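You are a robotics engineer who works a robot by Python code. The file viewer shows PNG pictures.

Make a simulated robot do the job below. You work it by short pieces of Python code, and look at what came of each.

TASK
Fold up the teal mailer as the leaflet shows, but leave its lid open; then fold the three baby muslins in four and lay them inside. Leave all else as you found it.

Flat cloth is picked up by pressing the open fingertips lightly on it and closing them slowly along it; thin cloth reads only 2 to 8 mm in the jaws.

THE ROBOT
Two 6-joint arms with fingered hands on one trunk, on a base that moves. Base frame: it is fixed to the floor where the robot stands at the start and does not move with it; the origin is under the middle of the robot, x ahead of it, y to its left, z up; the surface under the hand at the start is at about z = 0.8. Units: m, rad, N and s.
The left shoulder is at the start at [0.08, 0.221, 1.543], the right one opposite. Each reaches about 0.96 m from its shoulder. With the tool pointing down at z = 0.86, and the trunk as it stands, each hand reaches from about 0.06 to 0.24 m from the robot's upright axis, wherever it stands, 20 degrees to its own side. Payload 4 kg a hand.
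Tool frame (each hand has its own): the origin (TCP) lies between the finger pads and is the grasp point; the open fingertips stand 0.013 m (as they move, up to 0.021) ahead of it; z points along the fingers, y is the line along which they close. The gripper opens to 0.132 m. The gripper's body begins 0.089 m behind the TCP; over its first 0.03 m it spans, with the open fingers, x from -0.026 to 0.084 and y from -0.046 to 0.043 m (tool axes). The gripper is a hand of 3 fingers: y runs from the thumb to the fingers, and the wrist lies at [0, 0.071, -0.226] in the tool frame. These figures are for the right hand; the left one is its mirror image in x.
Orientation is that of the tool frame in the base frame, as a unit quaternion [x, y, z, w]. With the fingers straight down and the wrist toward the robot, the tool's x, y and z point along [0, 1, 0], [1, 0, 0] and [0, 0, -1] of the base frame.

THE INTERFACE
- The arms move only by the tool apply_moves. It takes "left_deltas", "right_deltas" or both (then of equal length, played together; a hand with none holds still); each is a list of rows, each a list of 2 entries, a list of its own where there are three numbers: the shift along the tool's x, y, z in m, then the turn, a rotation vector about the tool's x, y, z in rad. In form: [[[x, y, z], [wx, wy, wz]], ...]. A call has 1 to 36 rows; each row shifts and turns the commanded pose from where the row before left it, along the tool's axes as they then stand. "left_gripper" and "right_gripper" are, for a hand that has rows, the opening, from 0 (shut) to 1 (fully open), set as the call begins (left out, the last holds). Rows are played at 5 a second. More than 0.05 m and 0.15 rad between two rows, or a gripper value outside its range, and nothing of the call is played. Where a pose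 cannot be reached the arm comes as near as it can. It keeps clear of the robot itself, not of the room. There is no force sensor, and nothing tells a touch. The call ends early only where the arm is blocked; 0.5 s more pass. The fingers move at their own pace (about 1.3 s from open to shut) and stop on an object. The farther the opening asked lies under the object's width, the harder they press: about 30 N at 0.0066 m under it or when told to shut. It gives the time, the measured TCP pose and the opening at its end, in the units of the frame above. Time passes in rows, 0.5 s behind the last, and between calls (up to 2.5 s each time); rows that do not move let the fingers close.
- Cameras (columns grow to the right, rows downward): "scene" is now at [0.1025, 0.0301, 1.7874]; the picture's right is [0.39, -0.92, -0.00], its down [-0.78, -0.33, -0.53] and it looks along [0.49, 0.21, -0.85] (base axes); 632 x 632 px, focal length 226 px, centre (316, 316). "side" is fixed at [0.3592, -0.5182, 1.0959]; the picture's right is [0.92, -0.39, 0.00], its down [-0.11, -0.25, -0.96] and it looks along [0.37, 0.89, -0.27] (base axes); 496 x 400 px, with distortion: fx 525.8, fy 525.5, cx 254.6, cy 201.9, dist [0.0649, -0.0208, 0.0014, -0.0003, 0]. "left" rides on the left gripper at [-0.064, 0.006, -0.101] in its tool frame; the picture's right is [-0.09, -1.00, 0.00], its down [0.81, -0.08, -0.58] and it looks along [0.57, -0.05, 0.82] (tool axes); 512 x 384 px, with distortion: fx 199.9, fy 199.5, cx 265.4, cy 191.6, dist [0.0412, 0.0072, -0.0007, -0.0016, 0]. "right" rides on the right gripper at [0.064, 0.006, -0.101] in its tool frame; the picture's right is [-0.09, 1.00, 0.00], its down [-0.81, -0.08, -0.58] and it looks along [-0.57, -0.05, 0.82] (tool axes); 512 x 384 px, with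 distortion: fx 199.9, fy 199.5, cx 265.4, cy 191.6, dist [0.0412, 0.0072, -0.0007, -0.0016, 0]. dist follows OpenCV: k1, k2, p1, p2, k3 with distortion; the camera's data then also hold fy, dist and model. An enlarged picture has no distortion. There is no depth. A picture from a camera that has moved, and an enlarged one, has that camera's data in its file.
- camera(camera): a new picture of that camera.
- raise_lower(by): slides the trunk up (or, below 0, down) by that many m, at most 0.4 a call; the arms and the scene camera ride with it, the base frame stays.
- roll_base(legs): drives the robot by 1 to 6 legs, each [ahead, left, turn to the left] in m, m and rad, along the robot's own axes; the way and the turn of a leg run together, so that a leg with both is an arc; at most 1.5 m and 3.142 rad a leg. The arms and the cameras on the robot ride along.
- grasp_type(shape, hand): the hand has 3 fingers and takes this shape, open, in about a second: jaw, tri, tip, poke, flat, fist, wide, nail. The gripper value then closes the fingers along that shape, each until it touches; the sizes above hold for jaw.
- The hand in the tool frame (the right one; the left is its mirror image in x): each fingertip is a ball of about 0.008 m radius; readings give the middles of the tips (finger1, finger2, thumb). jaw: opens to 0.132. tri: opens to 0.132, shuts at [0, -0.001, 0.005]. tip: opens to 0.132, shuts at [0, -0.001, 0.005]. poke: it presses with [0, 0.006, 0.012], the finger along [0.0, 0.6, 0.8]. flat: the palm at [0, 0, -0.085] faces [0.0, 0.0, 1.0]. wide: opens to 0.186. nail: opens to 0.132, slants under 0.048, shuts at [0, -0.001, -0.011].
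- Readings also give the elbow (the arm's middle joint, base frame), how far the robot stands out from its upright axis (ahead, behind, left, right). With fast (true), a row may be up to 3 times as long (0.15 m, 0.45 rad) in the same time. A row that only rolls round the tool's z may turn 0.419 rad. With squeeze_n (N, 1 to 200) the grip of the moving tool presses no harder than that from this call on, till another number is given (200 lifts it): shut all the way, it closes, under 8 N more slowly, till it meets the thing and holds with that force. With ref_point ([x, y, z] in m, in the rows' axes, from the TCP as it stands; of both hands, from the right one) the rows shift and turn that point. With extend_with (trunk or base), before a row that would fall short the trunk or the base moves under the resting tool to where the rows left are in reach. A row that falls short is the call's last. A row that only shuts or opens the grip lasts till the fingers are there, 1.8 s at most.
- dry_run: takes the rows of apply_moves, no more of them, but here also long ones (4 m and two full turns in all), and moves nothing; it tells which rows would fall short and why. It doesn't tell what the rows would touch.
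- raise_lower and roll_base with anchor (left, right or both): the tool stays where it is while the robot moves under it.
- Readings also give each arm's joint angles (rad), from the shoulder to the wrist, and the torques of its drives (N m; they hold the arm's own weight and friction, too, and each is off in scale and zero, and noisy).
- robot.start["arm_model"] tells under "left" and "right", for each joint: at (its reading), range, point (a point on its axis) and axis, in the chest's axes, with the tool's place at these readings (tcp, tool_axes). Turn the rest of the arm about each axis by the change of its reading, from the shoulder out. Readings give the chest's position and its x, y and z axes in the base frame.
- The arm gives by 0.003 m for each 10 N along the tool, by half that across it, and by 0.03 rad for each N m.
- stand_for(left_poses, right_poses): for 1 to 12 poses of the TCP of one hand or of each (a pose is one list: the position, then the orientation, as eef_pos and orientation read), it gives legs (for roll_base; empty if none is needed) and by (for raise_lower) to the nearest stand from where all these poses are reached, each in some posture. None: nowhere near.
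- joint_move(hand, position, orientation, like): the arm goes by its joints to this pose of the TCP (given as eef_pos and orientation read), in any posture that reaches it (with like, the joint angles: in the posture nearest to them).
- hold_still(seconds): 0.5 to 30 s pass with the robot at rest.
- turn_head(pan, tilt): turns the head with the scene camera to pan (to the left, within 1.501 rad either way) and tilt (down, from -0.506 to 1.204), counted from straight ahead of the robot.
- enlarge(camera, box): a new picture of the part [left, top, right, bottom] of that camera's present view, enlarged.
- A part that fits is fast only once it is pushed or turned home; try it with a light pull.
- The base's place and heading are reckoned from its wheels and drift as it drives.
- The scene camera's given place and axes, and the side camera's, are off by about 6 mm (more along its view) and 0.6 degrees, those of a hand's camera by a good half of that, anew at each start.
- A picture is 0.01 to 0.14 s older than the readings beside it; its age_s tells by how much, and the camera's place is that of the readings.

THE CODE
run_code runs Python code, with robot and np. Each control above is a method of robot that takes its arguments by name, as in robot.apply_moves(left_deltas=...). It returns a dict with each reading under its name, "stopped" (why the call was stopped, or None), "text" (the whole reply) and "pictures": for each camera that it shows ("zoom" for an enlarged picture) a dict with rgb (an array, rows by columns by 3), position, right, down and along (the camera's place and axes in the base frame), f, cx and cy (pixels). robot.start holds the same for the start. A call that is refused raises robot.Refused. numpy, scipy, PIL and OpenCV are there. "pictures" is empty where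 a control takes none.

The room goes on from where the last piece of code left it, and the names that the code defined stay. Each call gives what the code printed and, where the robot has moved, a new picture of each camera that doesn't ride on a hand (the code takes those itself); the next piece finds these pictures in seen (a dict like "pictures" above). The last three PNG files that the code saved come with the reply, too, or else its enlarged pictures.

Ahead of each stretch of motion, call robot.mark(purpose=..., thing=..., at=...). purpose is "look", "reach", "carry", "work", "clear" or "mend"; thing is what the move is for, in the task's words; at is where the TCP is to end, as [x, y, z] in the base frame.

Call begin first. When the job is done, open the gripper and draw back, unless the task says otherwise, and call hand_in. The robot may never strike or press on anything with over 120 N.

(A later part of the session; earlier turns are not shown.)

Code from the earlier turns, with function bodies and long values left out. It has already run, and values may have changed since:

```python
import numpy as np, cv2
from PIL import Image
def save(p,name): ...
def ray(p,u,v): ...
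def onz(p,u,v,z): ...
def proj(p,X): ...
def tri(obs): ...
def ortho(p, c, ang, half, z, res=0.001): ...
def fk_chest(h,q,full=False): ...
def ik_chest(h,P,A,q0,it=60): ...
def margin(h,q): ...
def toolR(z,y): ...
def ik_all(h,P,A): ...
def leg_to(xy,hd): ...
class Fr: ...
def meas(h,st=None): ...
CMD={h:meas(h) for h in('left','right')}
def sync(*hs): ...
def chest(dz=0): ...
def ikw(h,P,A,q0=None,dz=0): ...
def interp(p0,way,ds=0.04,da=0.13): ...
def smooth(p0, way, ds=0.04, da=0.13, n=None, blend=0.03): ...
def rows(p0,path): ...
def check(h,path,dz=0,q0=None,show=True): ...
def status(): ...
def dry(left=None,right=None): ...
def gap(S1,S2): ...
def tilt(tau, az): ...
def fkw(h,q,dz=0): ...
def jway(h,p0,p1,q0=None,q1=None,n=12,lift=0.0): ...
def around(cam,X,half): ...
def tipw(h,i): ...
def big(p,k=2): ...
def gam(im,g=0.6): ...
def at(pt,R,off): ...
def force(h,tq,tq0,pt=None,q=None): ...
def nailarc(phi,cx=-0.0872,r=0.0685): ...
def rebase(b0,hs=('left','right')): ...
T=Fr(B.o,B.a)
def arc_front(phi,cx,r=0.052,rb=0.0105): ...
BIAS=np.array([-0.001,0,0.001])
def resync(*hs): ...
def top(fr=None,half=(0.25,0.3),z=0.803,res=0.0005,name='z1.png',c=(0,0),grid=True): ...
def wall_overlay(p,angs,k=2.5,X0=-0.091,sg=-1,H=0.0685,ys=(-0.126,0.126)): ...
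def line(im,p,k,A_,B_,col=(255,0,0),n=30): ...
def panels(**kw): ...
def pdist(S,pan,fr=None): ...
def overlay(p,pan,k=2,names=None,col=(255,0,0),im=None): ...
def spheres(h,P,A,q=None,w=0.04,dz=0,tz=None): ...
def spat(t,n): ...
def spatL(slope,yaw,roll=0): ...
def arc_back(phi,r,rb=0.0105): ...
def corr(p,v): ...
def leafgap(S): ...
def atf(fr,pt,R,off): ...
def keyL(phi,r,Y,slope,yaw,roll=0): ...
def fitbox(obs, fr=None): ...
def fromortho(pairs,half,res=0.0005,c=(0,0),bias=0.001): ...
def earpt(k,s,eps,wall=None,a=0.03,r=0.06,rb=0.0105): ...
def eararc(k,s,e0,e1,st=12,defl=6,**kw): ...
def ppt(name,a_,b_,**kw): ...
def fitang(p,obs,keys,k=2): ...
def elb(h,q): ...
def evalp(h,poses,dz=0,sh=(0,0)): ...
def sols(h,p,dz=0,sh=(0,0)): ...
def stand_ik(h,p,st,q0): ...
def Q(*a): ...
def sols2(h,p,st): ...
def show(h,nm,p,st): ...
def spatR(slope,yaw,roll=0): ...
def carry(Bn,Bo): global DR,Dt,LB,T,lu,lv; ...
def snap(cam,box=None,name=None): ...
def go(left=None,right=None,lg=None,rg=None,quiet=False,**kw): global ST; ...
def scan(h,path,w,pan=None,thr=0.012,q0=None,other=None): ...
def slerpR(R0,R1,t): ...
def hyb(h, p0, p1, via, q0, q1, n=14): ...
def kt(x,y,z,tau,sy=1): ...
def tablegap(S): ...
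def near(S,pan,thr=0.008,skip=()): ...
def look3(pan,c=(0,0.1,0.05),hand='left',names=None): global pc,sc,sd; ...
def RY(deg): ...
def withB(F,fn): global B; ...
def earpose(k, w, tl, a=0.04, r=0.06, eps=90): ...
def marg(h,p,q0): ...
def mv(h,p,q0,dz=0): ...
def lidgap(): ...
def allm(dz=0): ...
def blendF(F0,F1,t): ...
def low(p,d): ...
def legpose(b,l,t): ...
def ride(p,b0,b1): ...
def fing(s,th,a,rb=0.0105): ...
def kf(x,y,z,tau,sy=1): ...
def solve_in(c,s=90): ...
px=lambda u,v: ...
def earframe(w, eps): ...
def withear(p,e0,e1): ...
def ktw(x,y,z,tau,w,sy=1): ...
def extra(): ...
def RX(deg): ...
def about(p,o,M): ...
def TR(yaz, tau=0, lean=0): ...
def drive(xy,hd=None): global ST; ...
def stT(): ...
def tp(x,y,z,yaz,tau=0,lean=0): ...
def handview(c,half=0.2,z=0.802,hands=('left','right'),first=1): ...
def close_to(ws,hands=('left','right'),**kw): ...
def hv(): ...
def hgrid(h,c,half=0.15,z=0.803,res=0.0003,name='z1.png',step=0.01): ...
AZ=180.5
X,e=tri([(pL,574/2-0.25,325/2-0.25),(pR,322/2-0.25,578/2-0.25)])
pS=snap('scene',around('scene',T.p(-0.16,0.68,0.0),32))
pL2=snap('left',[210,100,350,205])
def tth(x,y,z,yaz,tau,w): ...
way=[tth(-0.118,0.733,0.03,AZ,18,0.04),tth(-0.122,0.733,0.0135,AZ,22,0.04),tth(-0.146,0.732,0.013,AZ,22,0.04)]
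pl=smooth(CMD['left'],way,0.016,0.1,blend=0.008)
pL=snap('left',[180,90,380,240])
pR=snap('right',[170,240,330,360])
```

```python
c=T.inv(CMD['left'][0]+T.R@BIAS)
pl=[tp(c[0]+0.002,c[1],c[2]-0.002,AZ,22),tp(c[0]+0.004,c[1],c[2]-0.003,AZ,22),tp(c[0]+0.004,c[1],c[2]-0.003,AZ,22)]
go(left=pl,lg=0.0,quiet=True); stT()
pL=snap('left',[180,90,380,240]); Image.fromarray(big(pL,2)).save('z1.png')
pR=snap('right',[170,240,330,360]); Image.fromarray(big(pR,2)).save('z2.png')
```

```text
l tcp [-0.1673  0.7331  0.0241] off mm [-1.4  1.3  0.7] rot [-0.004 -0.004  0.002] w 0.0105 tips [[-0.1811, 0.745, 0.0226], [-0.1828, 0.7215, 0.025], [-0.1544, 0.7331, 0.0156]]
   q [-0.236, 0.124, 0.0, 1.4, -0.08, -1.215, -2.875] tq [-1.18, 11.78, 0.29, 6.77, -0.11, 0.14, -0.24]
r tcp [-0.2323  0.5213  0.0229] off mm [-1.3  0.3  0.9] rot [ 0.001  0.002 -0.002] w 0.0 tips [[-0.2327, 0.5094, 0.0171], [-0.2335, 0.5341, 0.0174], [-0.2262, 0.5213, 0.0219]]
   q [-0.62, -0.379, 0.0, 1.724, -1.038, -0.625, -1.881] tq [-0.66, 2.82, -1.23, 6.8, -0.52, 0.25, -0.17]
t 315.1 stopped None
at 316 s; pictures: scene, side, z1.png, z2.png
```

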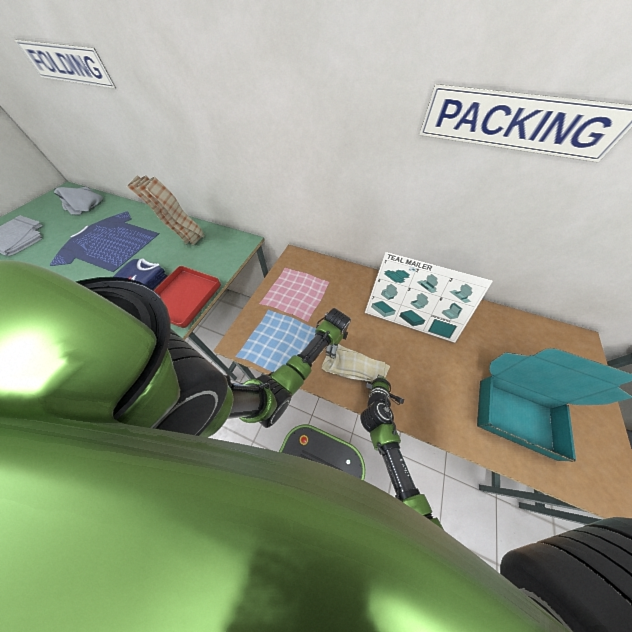

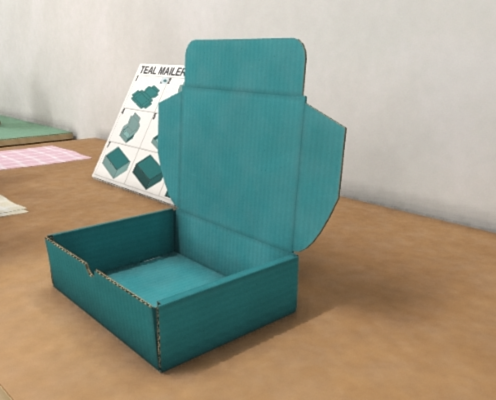

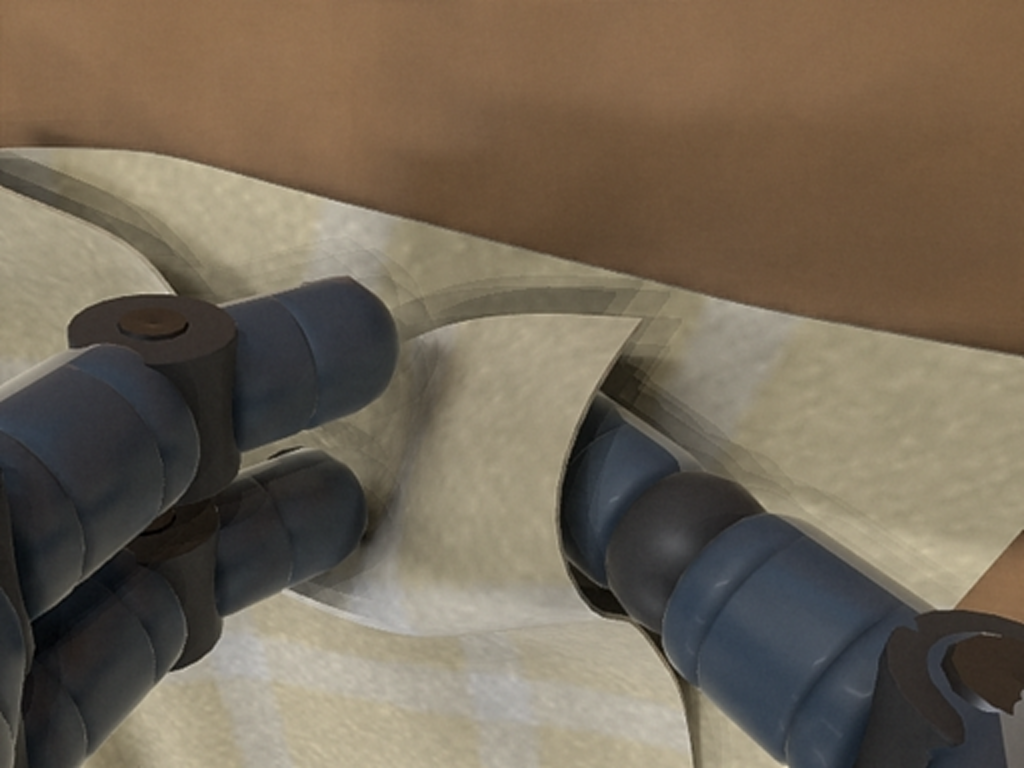

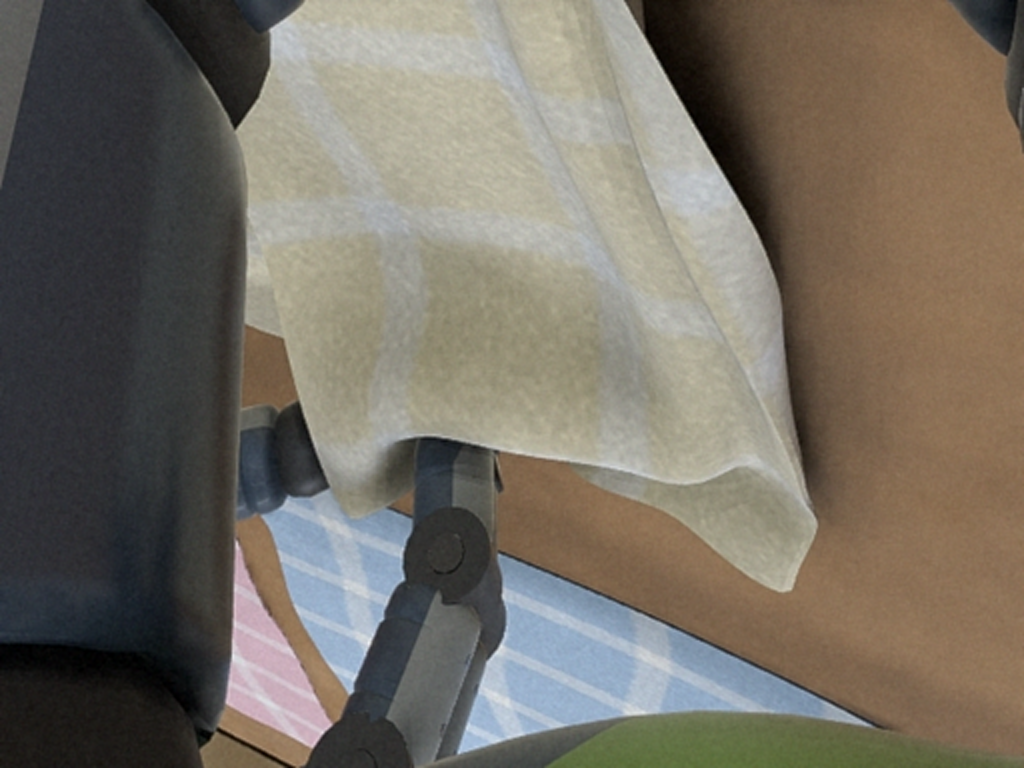

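```python
p0=CMD['left']
pl=[p0]*2+smooth(p0,[tp(-0.15,0.731,0.034,AZ,17),tp(-0.122,0.727,0.024,AZ,12)],0.012,0.1,blend=0.008)
scan('left',pl,0.0,thr=0.005)
robot.mark(purpose='mend',thing='yellow muslin, left corner of the top layer',at=pl[-1][0].tolist())
go(left=pl,quiet=True); stT()
pL=snap('left'); Image.fromarray(big(pL,2)).save('z1.png')
pR=snap('right'); Image.fromarray(big(pR,2)).save('z2.png')
p=top(T,half=(0.2,0.2),z=0.803,res=0.0005,name='z3.png',c=(-0.17,0.625))
```

```text
left rows 8 err 0.0000 margin 0.13 jump 0.04 q end [-0.24  0.16  1.35 -0.14 -1.04 -2.84]
l tcp [-0.1223  0.7282  0.0241] off mm [-1.3  1.2  1.1] rot [0.001 0.002 0.001] w 0.0 tips [[-0.1273, 0.7406, 0.0184], [-0.126, 0.7163, 0.0192], [-0.119, 0.7284, 0.0189]]
   q [-0.244, 0.141, 0.0, 1.377, -0.14, -1.049, -2.841] tq [-0.9, 12.72, 0.33, 7.0, -0.2, 0.43, -0.17]
r tcp [-0.2322  0.5213  0.0229] off mm [-1.2  0.3  0.9] rot [ 0.001  0.002 -0.002] w 0.0 tips [[-0.2326, 0.5094, 0.0171], [-0.2334, 0.5341, 0.0174], [-0.2261, 0.5213, 0.0219]]
   q [-0.62, -0.379, 0.0, 1.724, -1.038, -0.625, -1.881] tq [-0.56, 2.59, -1.73, 6.72, -0.52, 0.26, -0.18]
t 317.7 stopped None
at 318 s; pictures: scene, side, z1.png, z2.png, z3.png
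```

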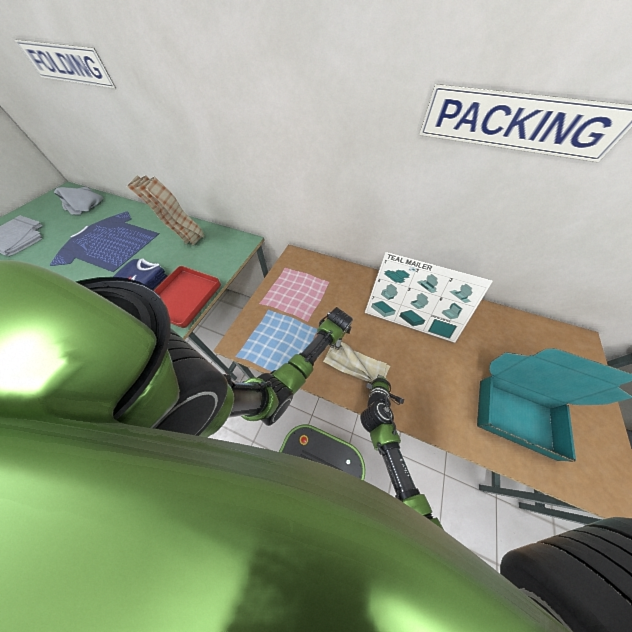

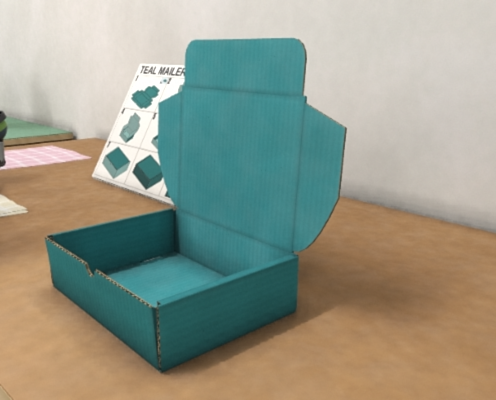

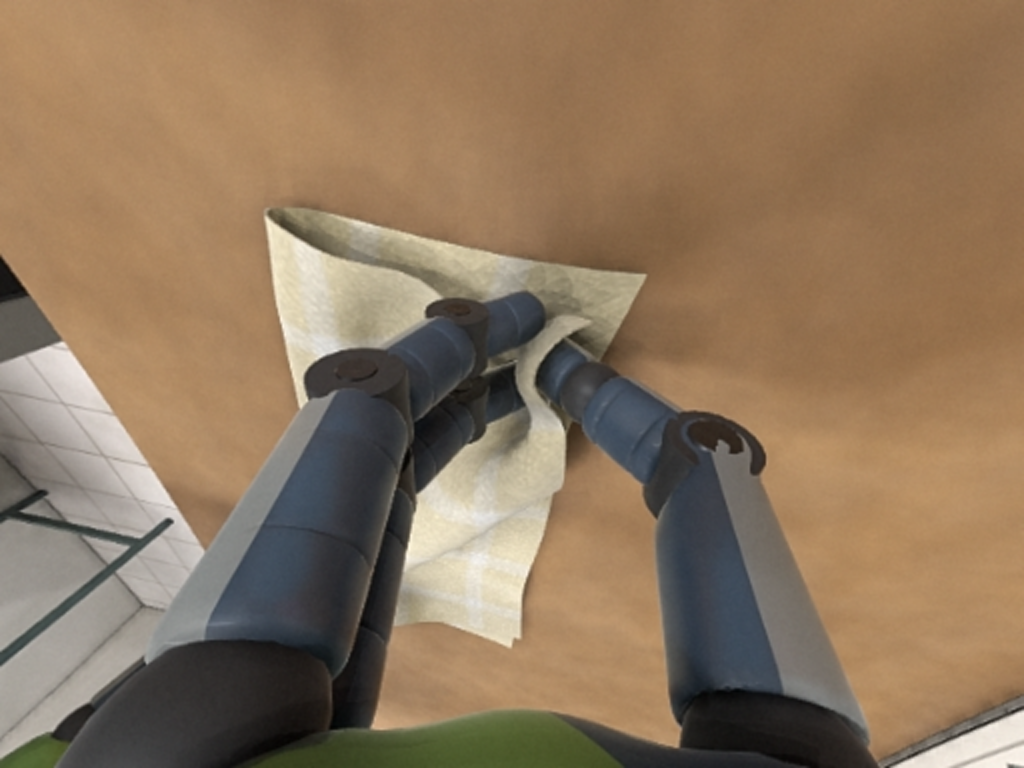

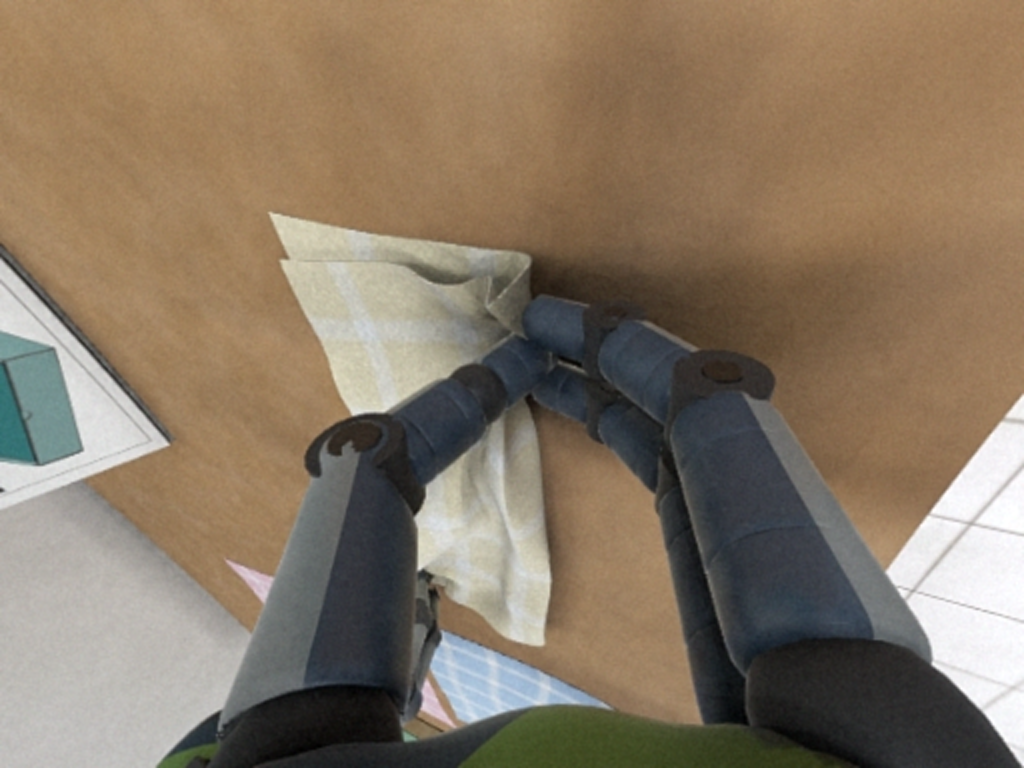

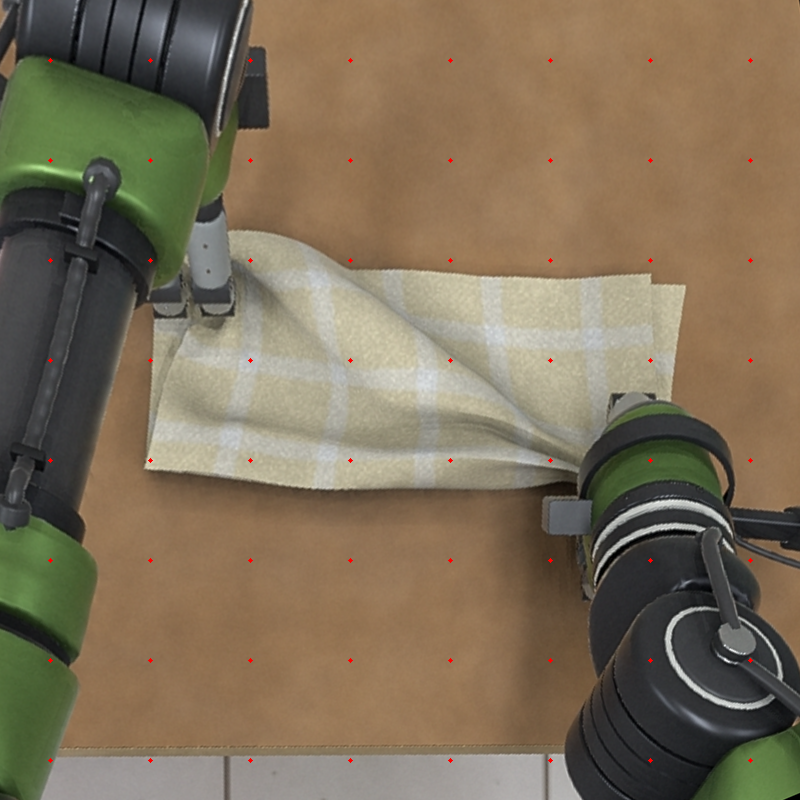

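```python
for nm,(u,v),z in(('bottom corner',(646,274),0.802),('top corner',(589,321),0.825),('top corner',(589,321),0.815),('fold end',(265,212),0.808)):
    print(nm,T.inv(onz(pL,u/2,v/2,z)).round(4))
p=hgrid('left',(-0.16,0.68),name='z1.png')
pS=snap('scene',around('scene',T.p(-0.16,0.63,0.0),42)); Image.fromarray(big(pS,2)).save('z2.png')
```

```text
bottom corner [-0.094   0.7539  0.002 ]
top corner [-0.1076  0.7463  0.025 ]
top corner [-0.1076  0.7417  0.015 ]
fold end [-0.2133  0.7539  0.008 ]
at 318 s; pictures: z1.png, z2.png
```

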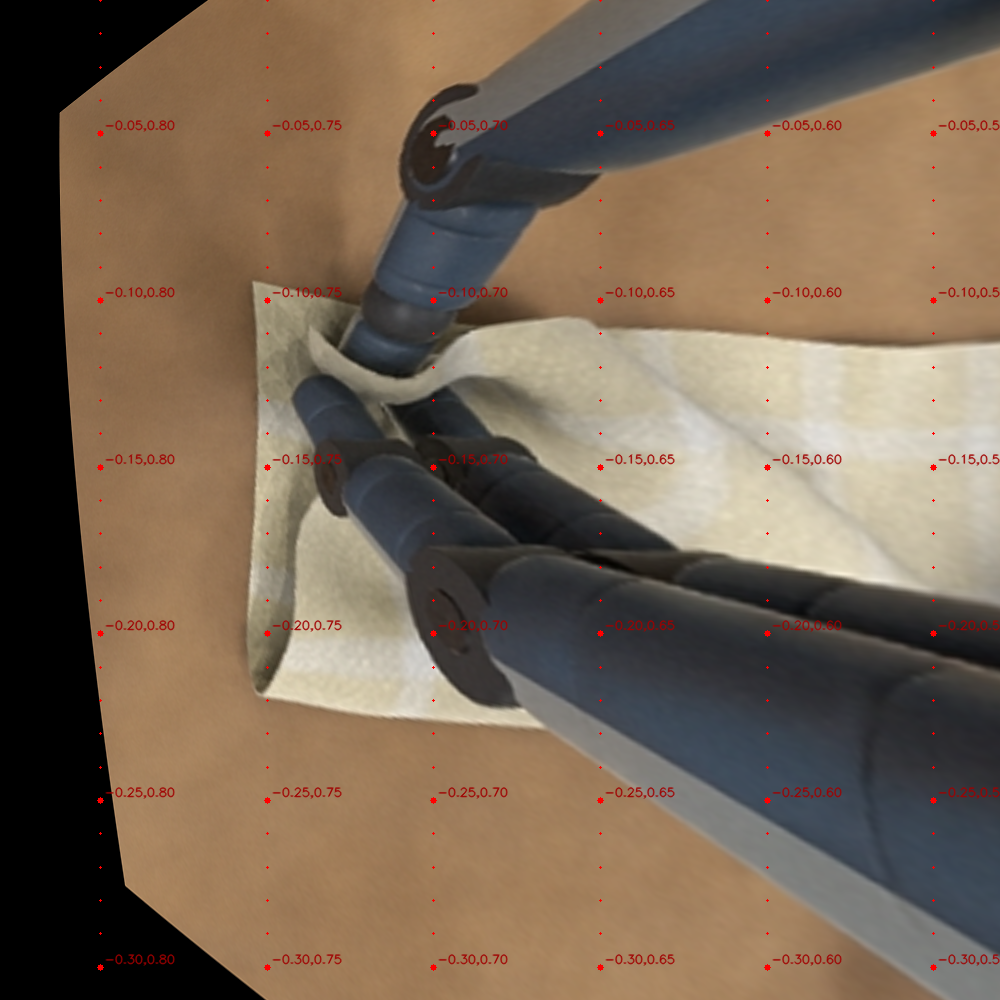

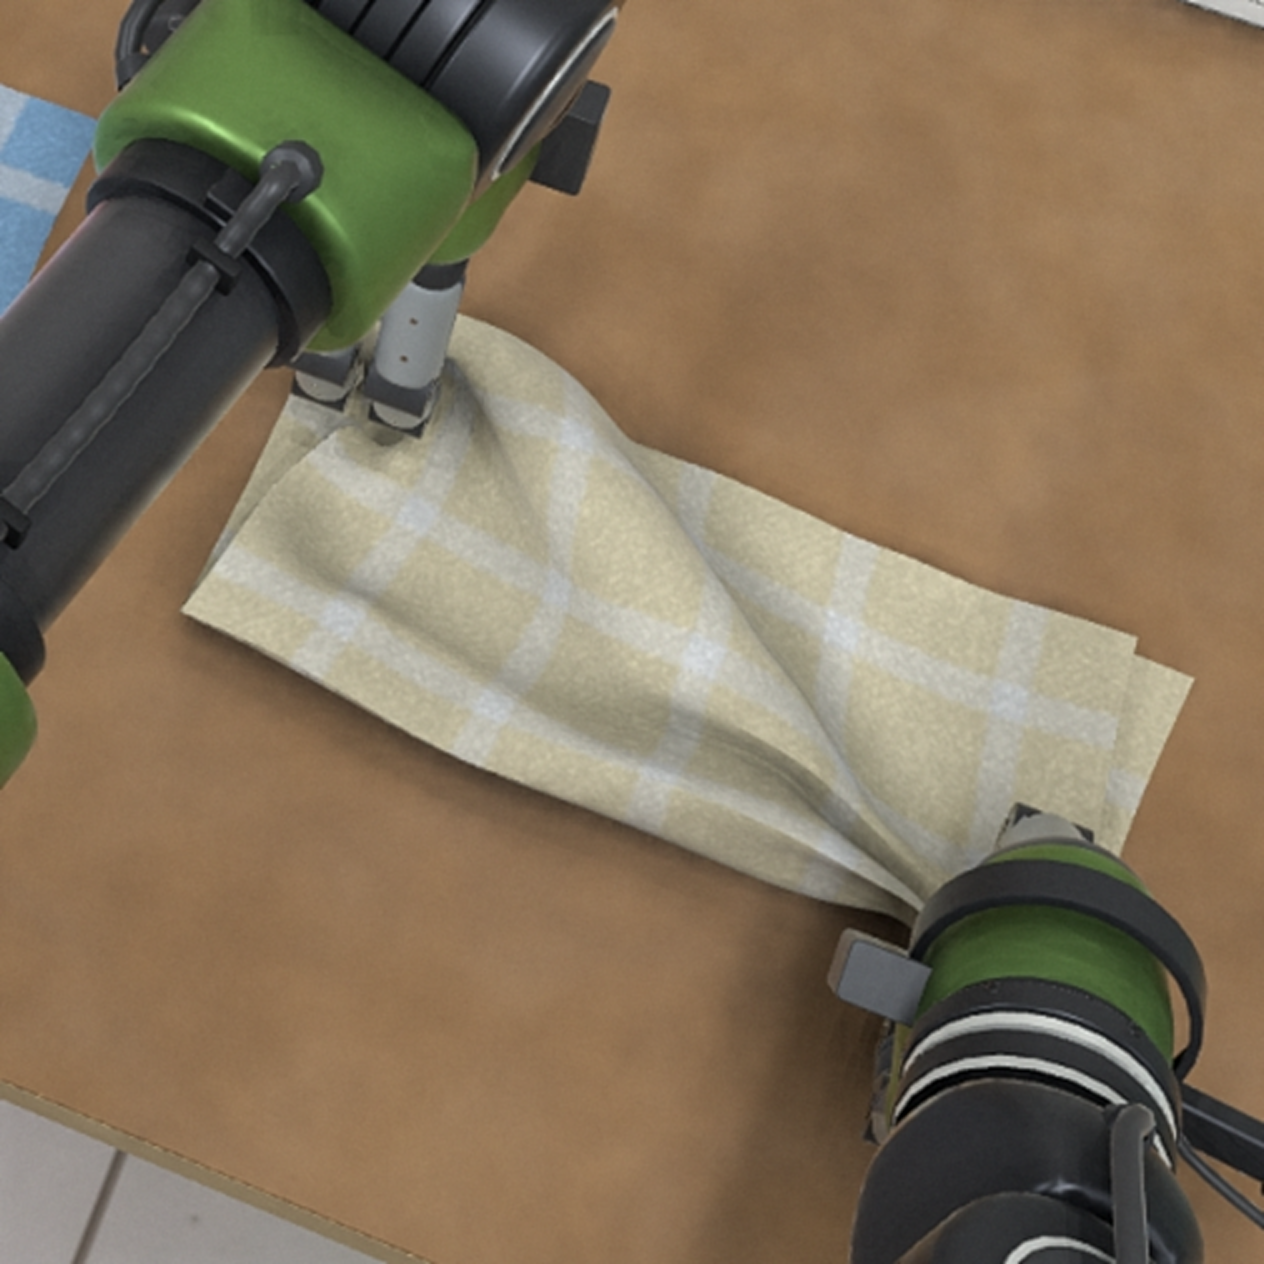

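```python
pl=smooth(CMD['left'],[tp(-0.133,0.742,0.019,AZ,10)],0.008,0.1)
go(left=pl,quiet=True)
robot.mark(purpose='clear',thing='yellow muslin',at=tp(-0.12,0.75,0.07,AZ)[0].tolist())
l0=tp(-0.132,0.742,0.022,AZ,10); r0=tp(-0.234,0.521,0.027,AZ,-22)
pl=[l0,l0]+smooth(l0,[tp(-0.118,0.743,0.026,AZ,12),tp(-0.10,0.745,0.036,AZ,10),tp(-0.10,0.76,0.075,AZ,4)],0.016,0.1,n=6,blend=0.008)
pr=[r0,r0]+smooth(r0,[tp(-0.242,0.521,0.028,AZ,-22),tp(-0.256,0.521,0.034,AZ,-20),tp(-0.25,0.525,0.075,AZ,-10)],0.016,0.1,n=6,blend=0.008)
scan('left',pl,0.035,thr=0.004); scan('right',pr,0.035,thr=0.004)
go(left=pl,right=pr,lg=0.035/0.132,rg=0.035/0.132,quiet=True); stT()
pL=snap('left'); Image.fromarray(big(pL,2)).save('z1.png')
pR=snap('right'); Image.fromarray(big(pR,2)).save('z2.png')
p=top(T,half=(0.2,0.2),z=0.803,res=0.0005,name='z3.png',c=(-0.17,0.625))
```

```text
left rows 8 err 0.0000 margin 0.08 jump 0.08 q end [-0.17  0.09  1.56 -0.13 -1.04 -2.92]
0 [-0.019  0.745  0.021]  table:3(#0)   
1 [-0.019  0.745  0.021]  table:3(#0)   
right rows 8 err 0.0000 margin 0.62 jump 0.14 q end [-0.57 -0.36  1.94 -0.56 -0.87 -2.38]
0 [-0.115  0.521  0.026]  table:3(#10)   
1 [-0.115  0.521  0.026]  table:3(#10)   
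l tcp [-0.1003  0.7616  0.0742] off mm [-1.3  1.6  0.2] rot [-0.     0.005  0.   ] w 0.0353 tips [[-0.1274, 0.7739, 0.0715], [-0.1265, 0.7492, 0.0717], [-0.0735, 0.7614, 0.0684]]
   q [-0.175, 0.082, 0.0, 1.58, -0.126, -1.049, -2.925] tq [-0.96, 11.97, 0.42, 7.86, -0.16, 0.4, -0.19]
r tcp [-0.251   0.526   0.0747] off mm [-2.   1.   0.7] rot [0.003 0.002 0.006] w 0.0369 tips [[-0.2755, 0.5136, 0.0651], [-0.2757, 0.5376, 0.0653], [-0.2236, 0.5264, 0.0757]]
   q [-0.578, -0.372, 0.0, 1.955, -0.557, -0.873, -2.377] tq [-0.27, 3.28, -1.19, 7.89, -0.37, 0.48, -0.23]
t 321.5 stopped None
at 322 s; pictures: scene, side, z1.png, z2.png, z3.png
```

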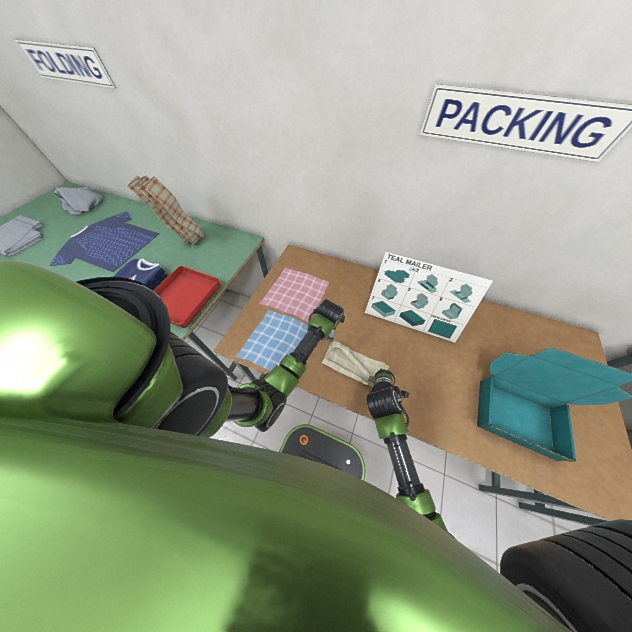

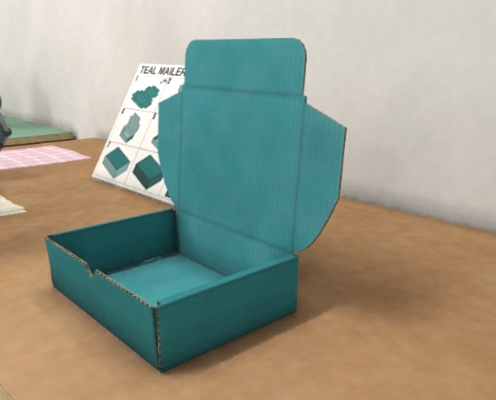

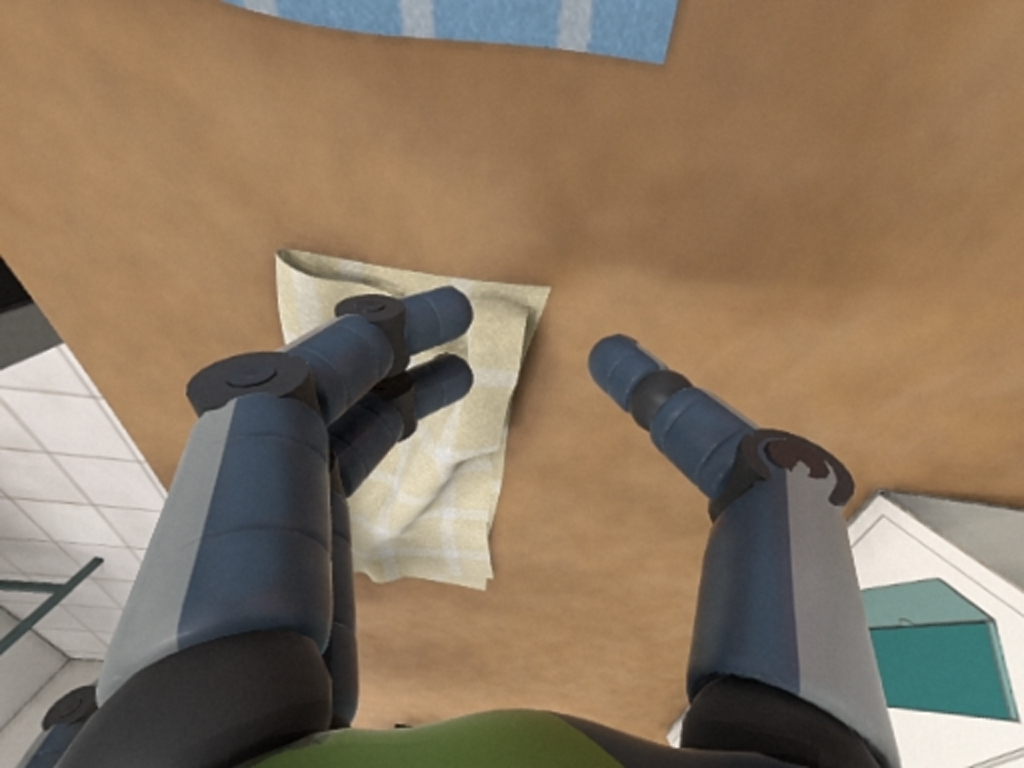

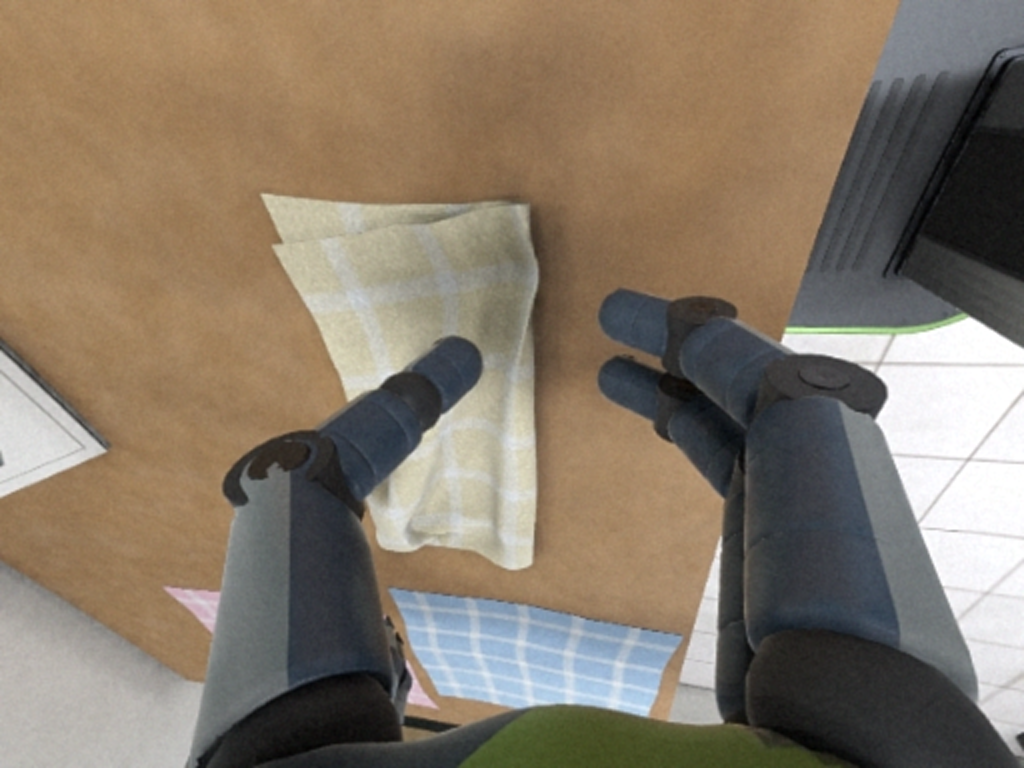

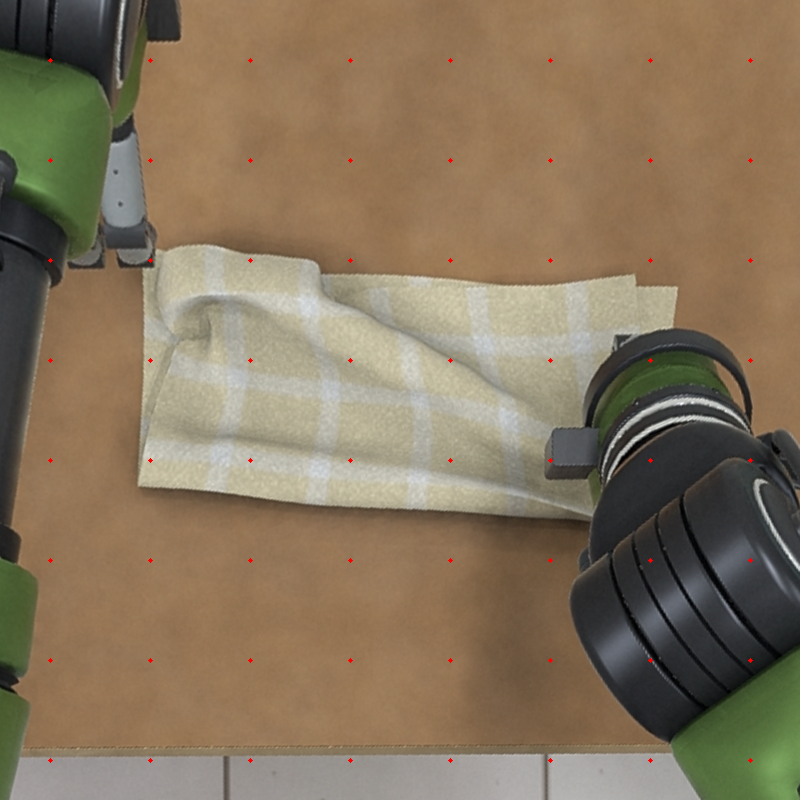

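```python
W4=0.045
pl=smooth(CMD['left'],[tp(-0.15,0.88,0.12,180,0)],0.035,0.13)
pr=smooth(CMD['right'],[tp(-0.166,0.621,0.07,86,2)],0.035,0.16)
n=len(pr); pl=pl+[pl[-1]]*(n-len(pl))
ql=scan('left',pl,0.035); qr=scan('right',pr,W4)
print([round(float(gap(spheres('left',*a,qa,0.035),spheres('right',*b_,qb,W4))),3) for a,qa,b_,qb in zip(pl,ql,pr,qr)])
check('right',[tp(-0.166,0.621,0.012,86,2)],q0=qr[-1])
dry(pl,pr)
```

```text
left rows 12 err 0.0760 margin 0.00 jump 0.09 q end [ 0.14 -0.08  1.88  0.1  -1.11 -3.  ]
right rows 12 err 0.0000 margin 0.05 jump 0.16 q end [-0.63  0.33  1.22 -0.54 -1.96 -0.98]
[0.154, 0.15, 0.149, 0.152, 0.147, 0.134, 0.124, 0.11, 0.099, 0.093, 0.09, 0.09]
right rows 1 err 0.0000 margin 0.22 jump 0.24 q end [-0.63  0.38  0.98 -0.51 -1.79 -0.88]
left hand would fall short: row 2, 3, 4, 5 (row 2: joint 6 at its end (1 is at the shoulder); short by 0.011 m and 0.017 rad; another posture of the arm reaches the last pose; with extend_with the robot looks for a place from which the rows are in reach)
left fingertips at the last pose, as now bent (base frame): [[0.142, 0.894, 0.914], [0.15, 0.872, 0.914], [0.196, 0.902, 0.915]]
right fingertips at the last pose, as now bent (base frame): [[0.228, 0.665, 0.866], [0.251, 0.672, 0.866], [0.255, 0.618, 0.865]]
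at 322 s; pictures: scene, side
```

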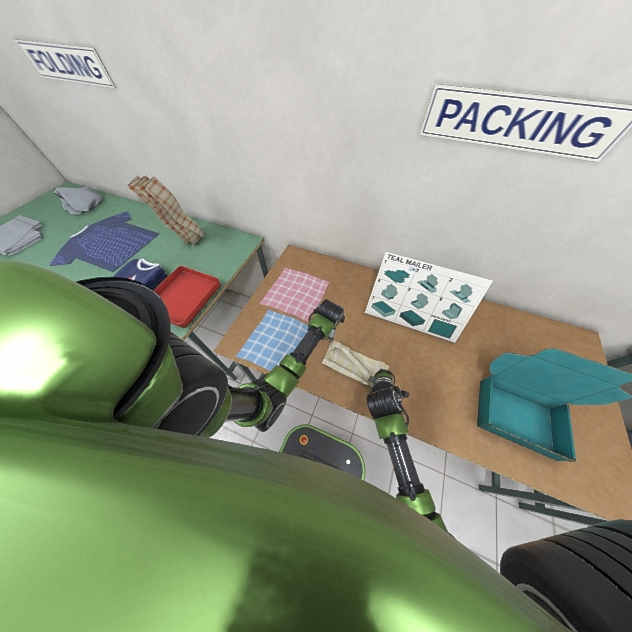

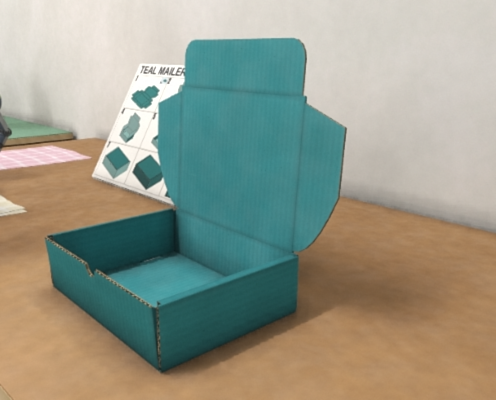

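```python
pl=smooth(CMD['left'],[tp(-0.17,0.86,0.12,208,0)],0.03,0.08)
pr=smooth(CMD['right'],[tp(-0.166,0.621,0.055,86,2)],0.035,0.16)
n=len(pr); pl=pl+[pl[-1]]*(n-len(pl))
ql=scan('left',pl,0.035); qr=scan('right',pr,W4)
print([round(float(gap(spheres('left',*a,qa,0.035),spheres('right',*b_,qb,W4))),3) for a,qa,b_,qb in zip(pl,ql,pr,qr)])
r=robot.dry_run(left_deltas=rows(CMD['left'],pl),right_deltas=rows(CMD['right'],pr))['text']; print(r)
if 'every row is in reach' in r:
    robot.mark(purpose='reach',thing='yellow muslin, middle of the half-folded strip',at=pr[-1][0].tolist())
    go(left=pl,right=pr,rg=W4/0.132,quiet=True); stT()
    pR=snap('right'); Image.fromarray(big(pR,2)).save('z1.png')
    hgrid('right',(-0.166,0.621),half=0.16,name='z2.png')
    pL=snap('left'); Image.fromarray(big(pL,2)).save('z3.png')
```

```text
left rows 12 err 0.0000 margin 0.11 jump 0.06 q end [-0.02 -0.13  1.92 -0.34 -1.18 -2.6 ]
right rows 12 err 0.0000 margin 0.09 jump 0.17 q end [-0.63  0.34  1.17 -0.53 -1.92 -0.96]
[0.148, 0.131, 0.115, 0.101, 0.09, 0.079, 0.07, 0.061, 0.053, 0.049, 0.049, 0.051]
every row is in reach
left fingertips at the last pose, as now bent (base frame): [[0.133, 0.855, 0.914], [0.151, 0.839, 0.914], [0.177, 0.887, 0.915]]
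right fingertips at the last pose, as now bent (base frame): [[0.228, 0.665, 0.851], [0.251, 0.672, 0.851], [0.255, 0.618, 0.85]]
l tcp [-0.1706  0.8614  0.1193] off mm [-1.6  1.4  0.3] rot [-0.007  0.001  0.   ] w 0.0353 tips [[-0.2001, 0.8599, 0.1146], [-0.1879, 0.8384, 0.115], [-0.1464, 0.8738, 0.1154]]
   q [-0.012, -0.14, 0.0, 1.939, -0.339, -1.187, -2.606] tq [-0.7, 7.83, -0.08, 6.9, -0.27, 0.39, -0.16]
r tcp [-0.1671  0.6219  0.055 ] off mm [-2.1  0.9  1. ] rot [-0.001 -0.001 -0.002] w 0.0453 tips [[-0.1775, 0.6536, 0.0513], [-0.1521, 0.6518, 0.0517], [-0.1687, 0.5918, 0.0494]]
   q [-0.635, 0.321, 0.0, 1.201, -0.529, -1.936, -0.956] tq [-0.28, 16.34, -1.61, 6.1, -0.41, -0.29, -0.14]
t 324.6 stopped None
at 325 s; pictures: scene, side, z1.png, z2.png, z3.png
```

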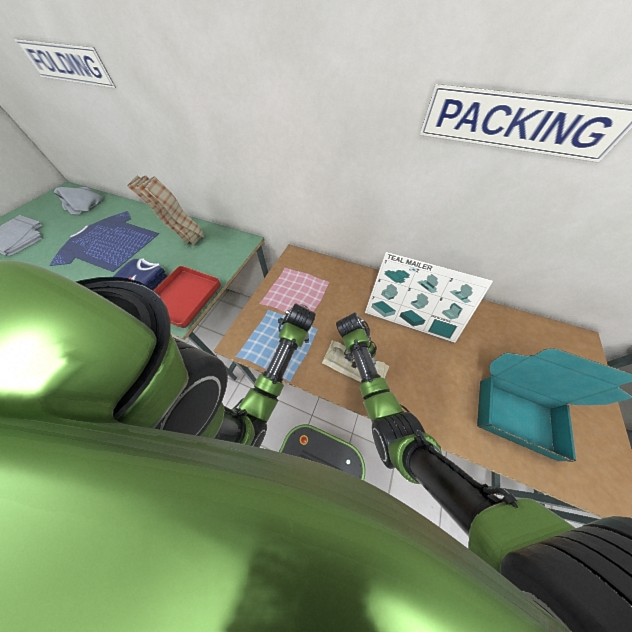

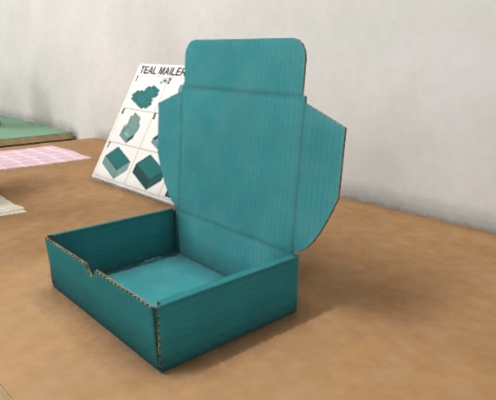

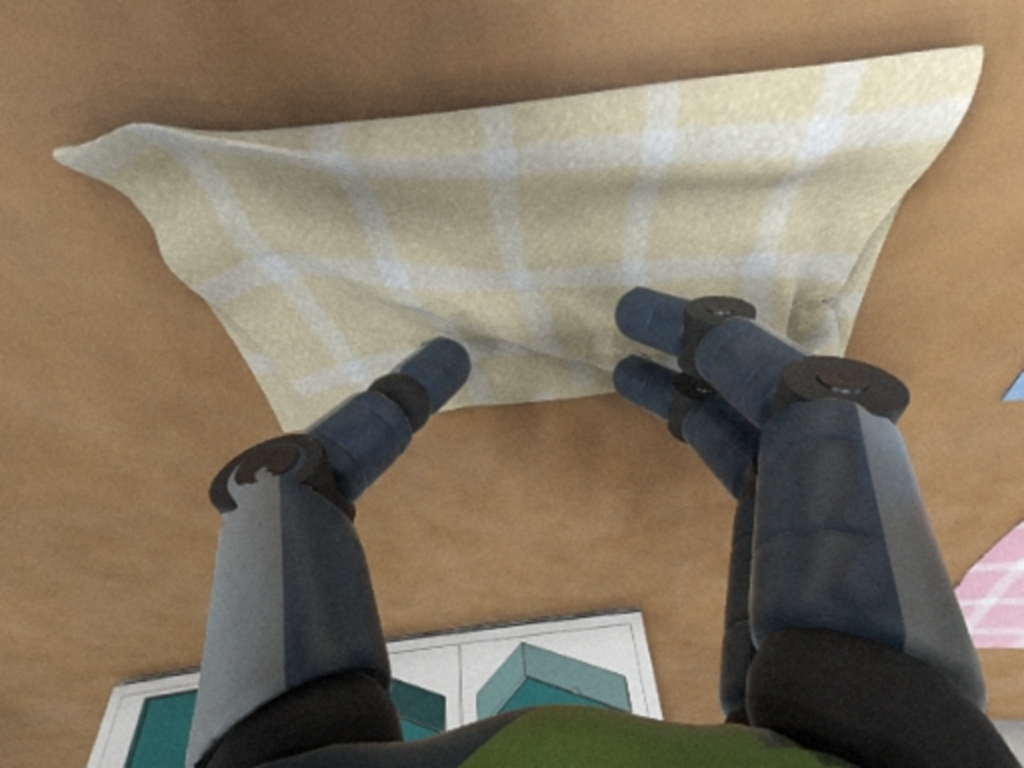

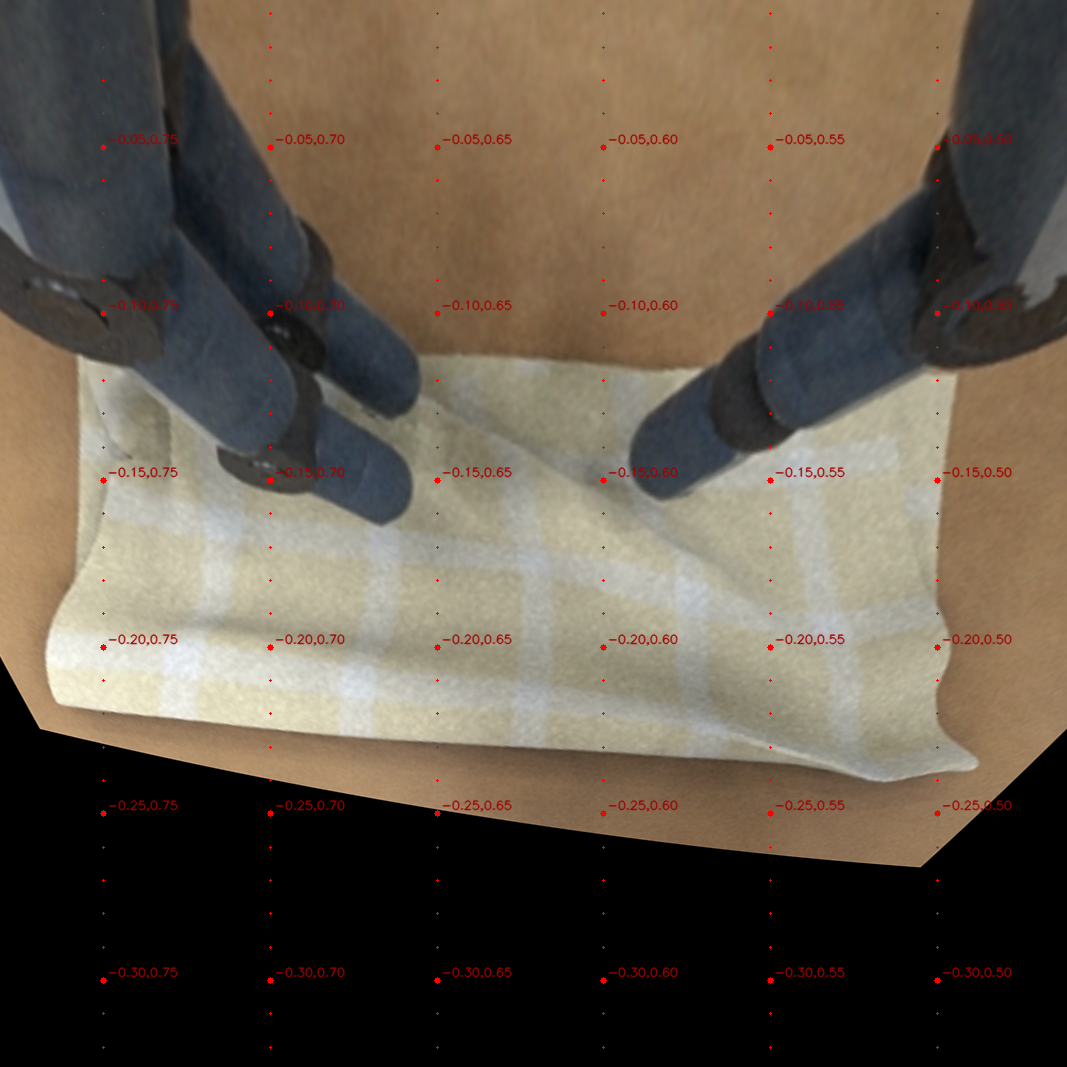

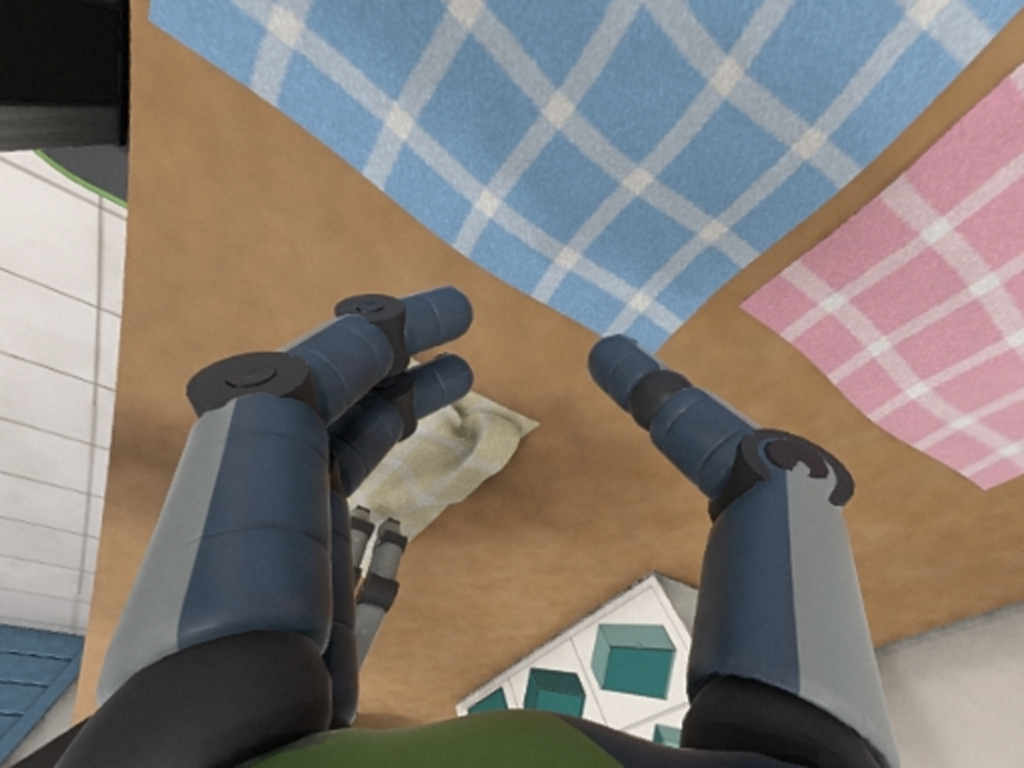

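```python
PC=(-0.168,0.626); AY=87
robot.mark(purpose='reach',thing='yellow muslin, middle of the half-folded strip',at=tp(*PC,0.013,AY)[0].tolist())
go(right=[tp(*PC,z,AY,2.0) for z in(0.04,0.026,0.018,0.0135)],quiet=True); stT()
pR=snap('right'); Image.fromarray(big(pR,2)).save('z1.png')
```

```text
l tcp [-0.171   0.8614  0.1193] off mm [-2.   1.4  0.3] rot [-0.007  0.001  0.   ] w 0.0353 tips [[-0.2005, 0.86, 0.1146], [-0.1883, 0.8385, 0.115], [-0.1468, 0.8738, 0.1154]]
   q [-0.012, -0.14, 0.0, 1.937, -0.339, -1.187, -2.606] tq [-0.73, 7.84, 0.03, 6.82, -0.35, 0.49, -0.2]
r tcp [-0.1685  0.6269  0.0154] off mm [-1.5  0.9  2.9] rot [-0.005 -0.002 -0.001] w 0.0459 tips [[-0.1794, 0.6584, 0.0116], [-0.1541, 0.6571, 0.012], [-0.1696, 0.5968, 0.0099]]
   q [-0.648, 0.36, 0.0, 1.023, -0.513, -1.815, -0.89] tq [-1.3, 13.82, -1.34, 4.11, 0.06, 0.27, 0.0]
t 325.9 stopped None
at 326 s; pictures: scene, side, z1.png
```

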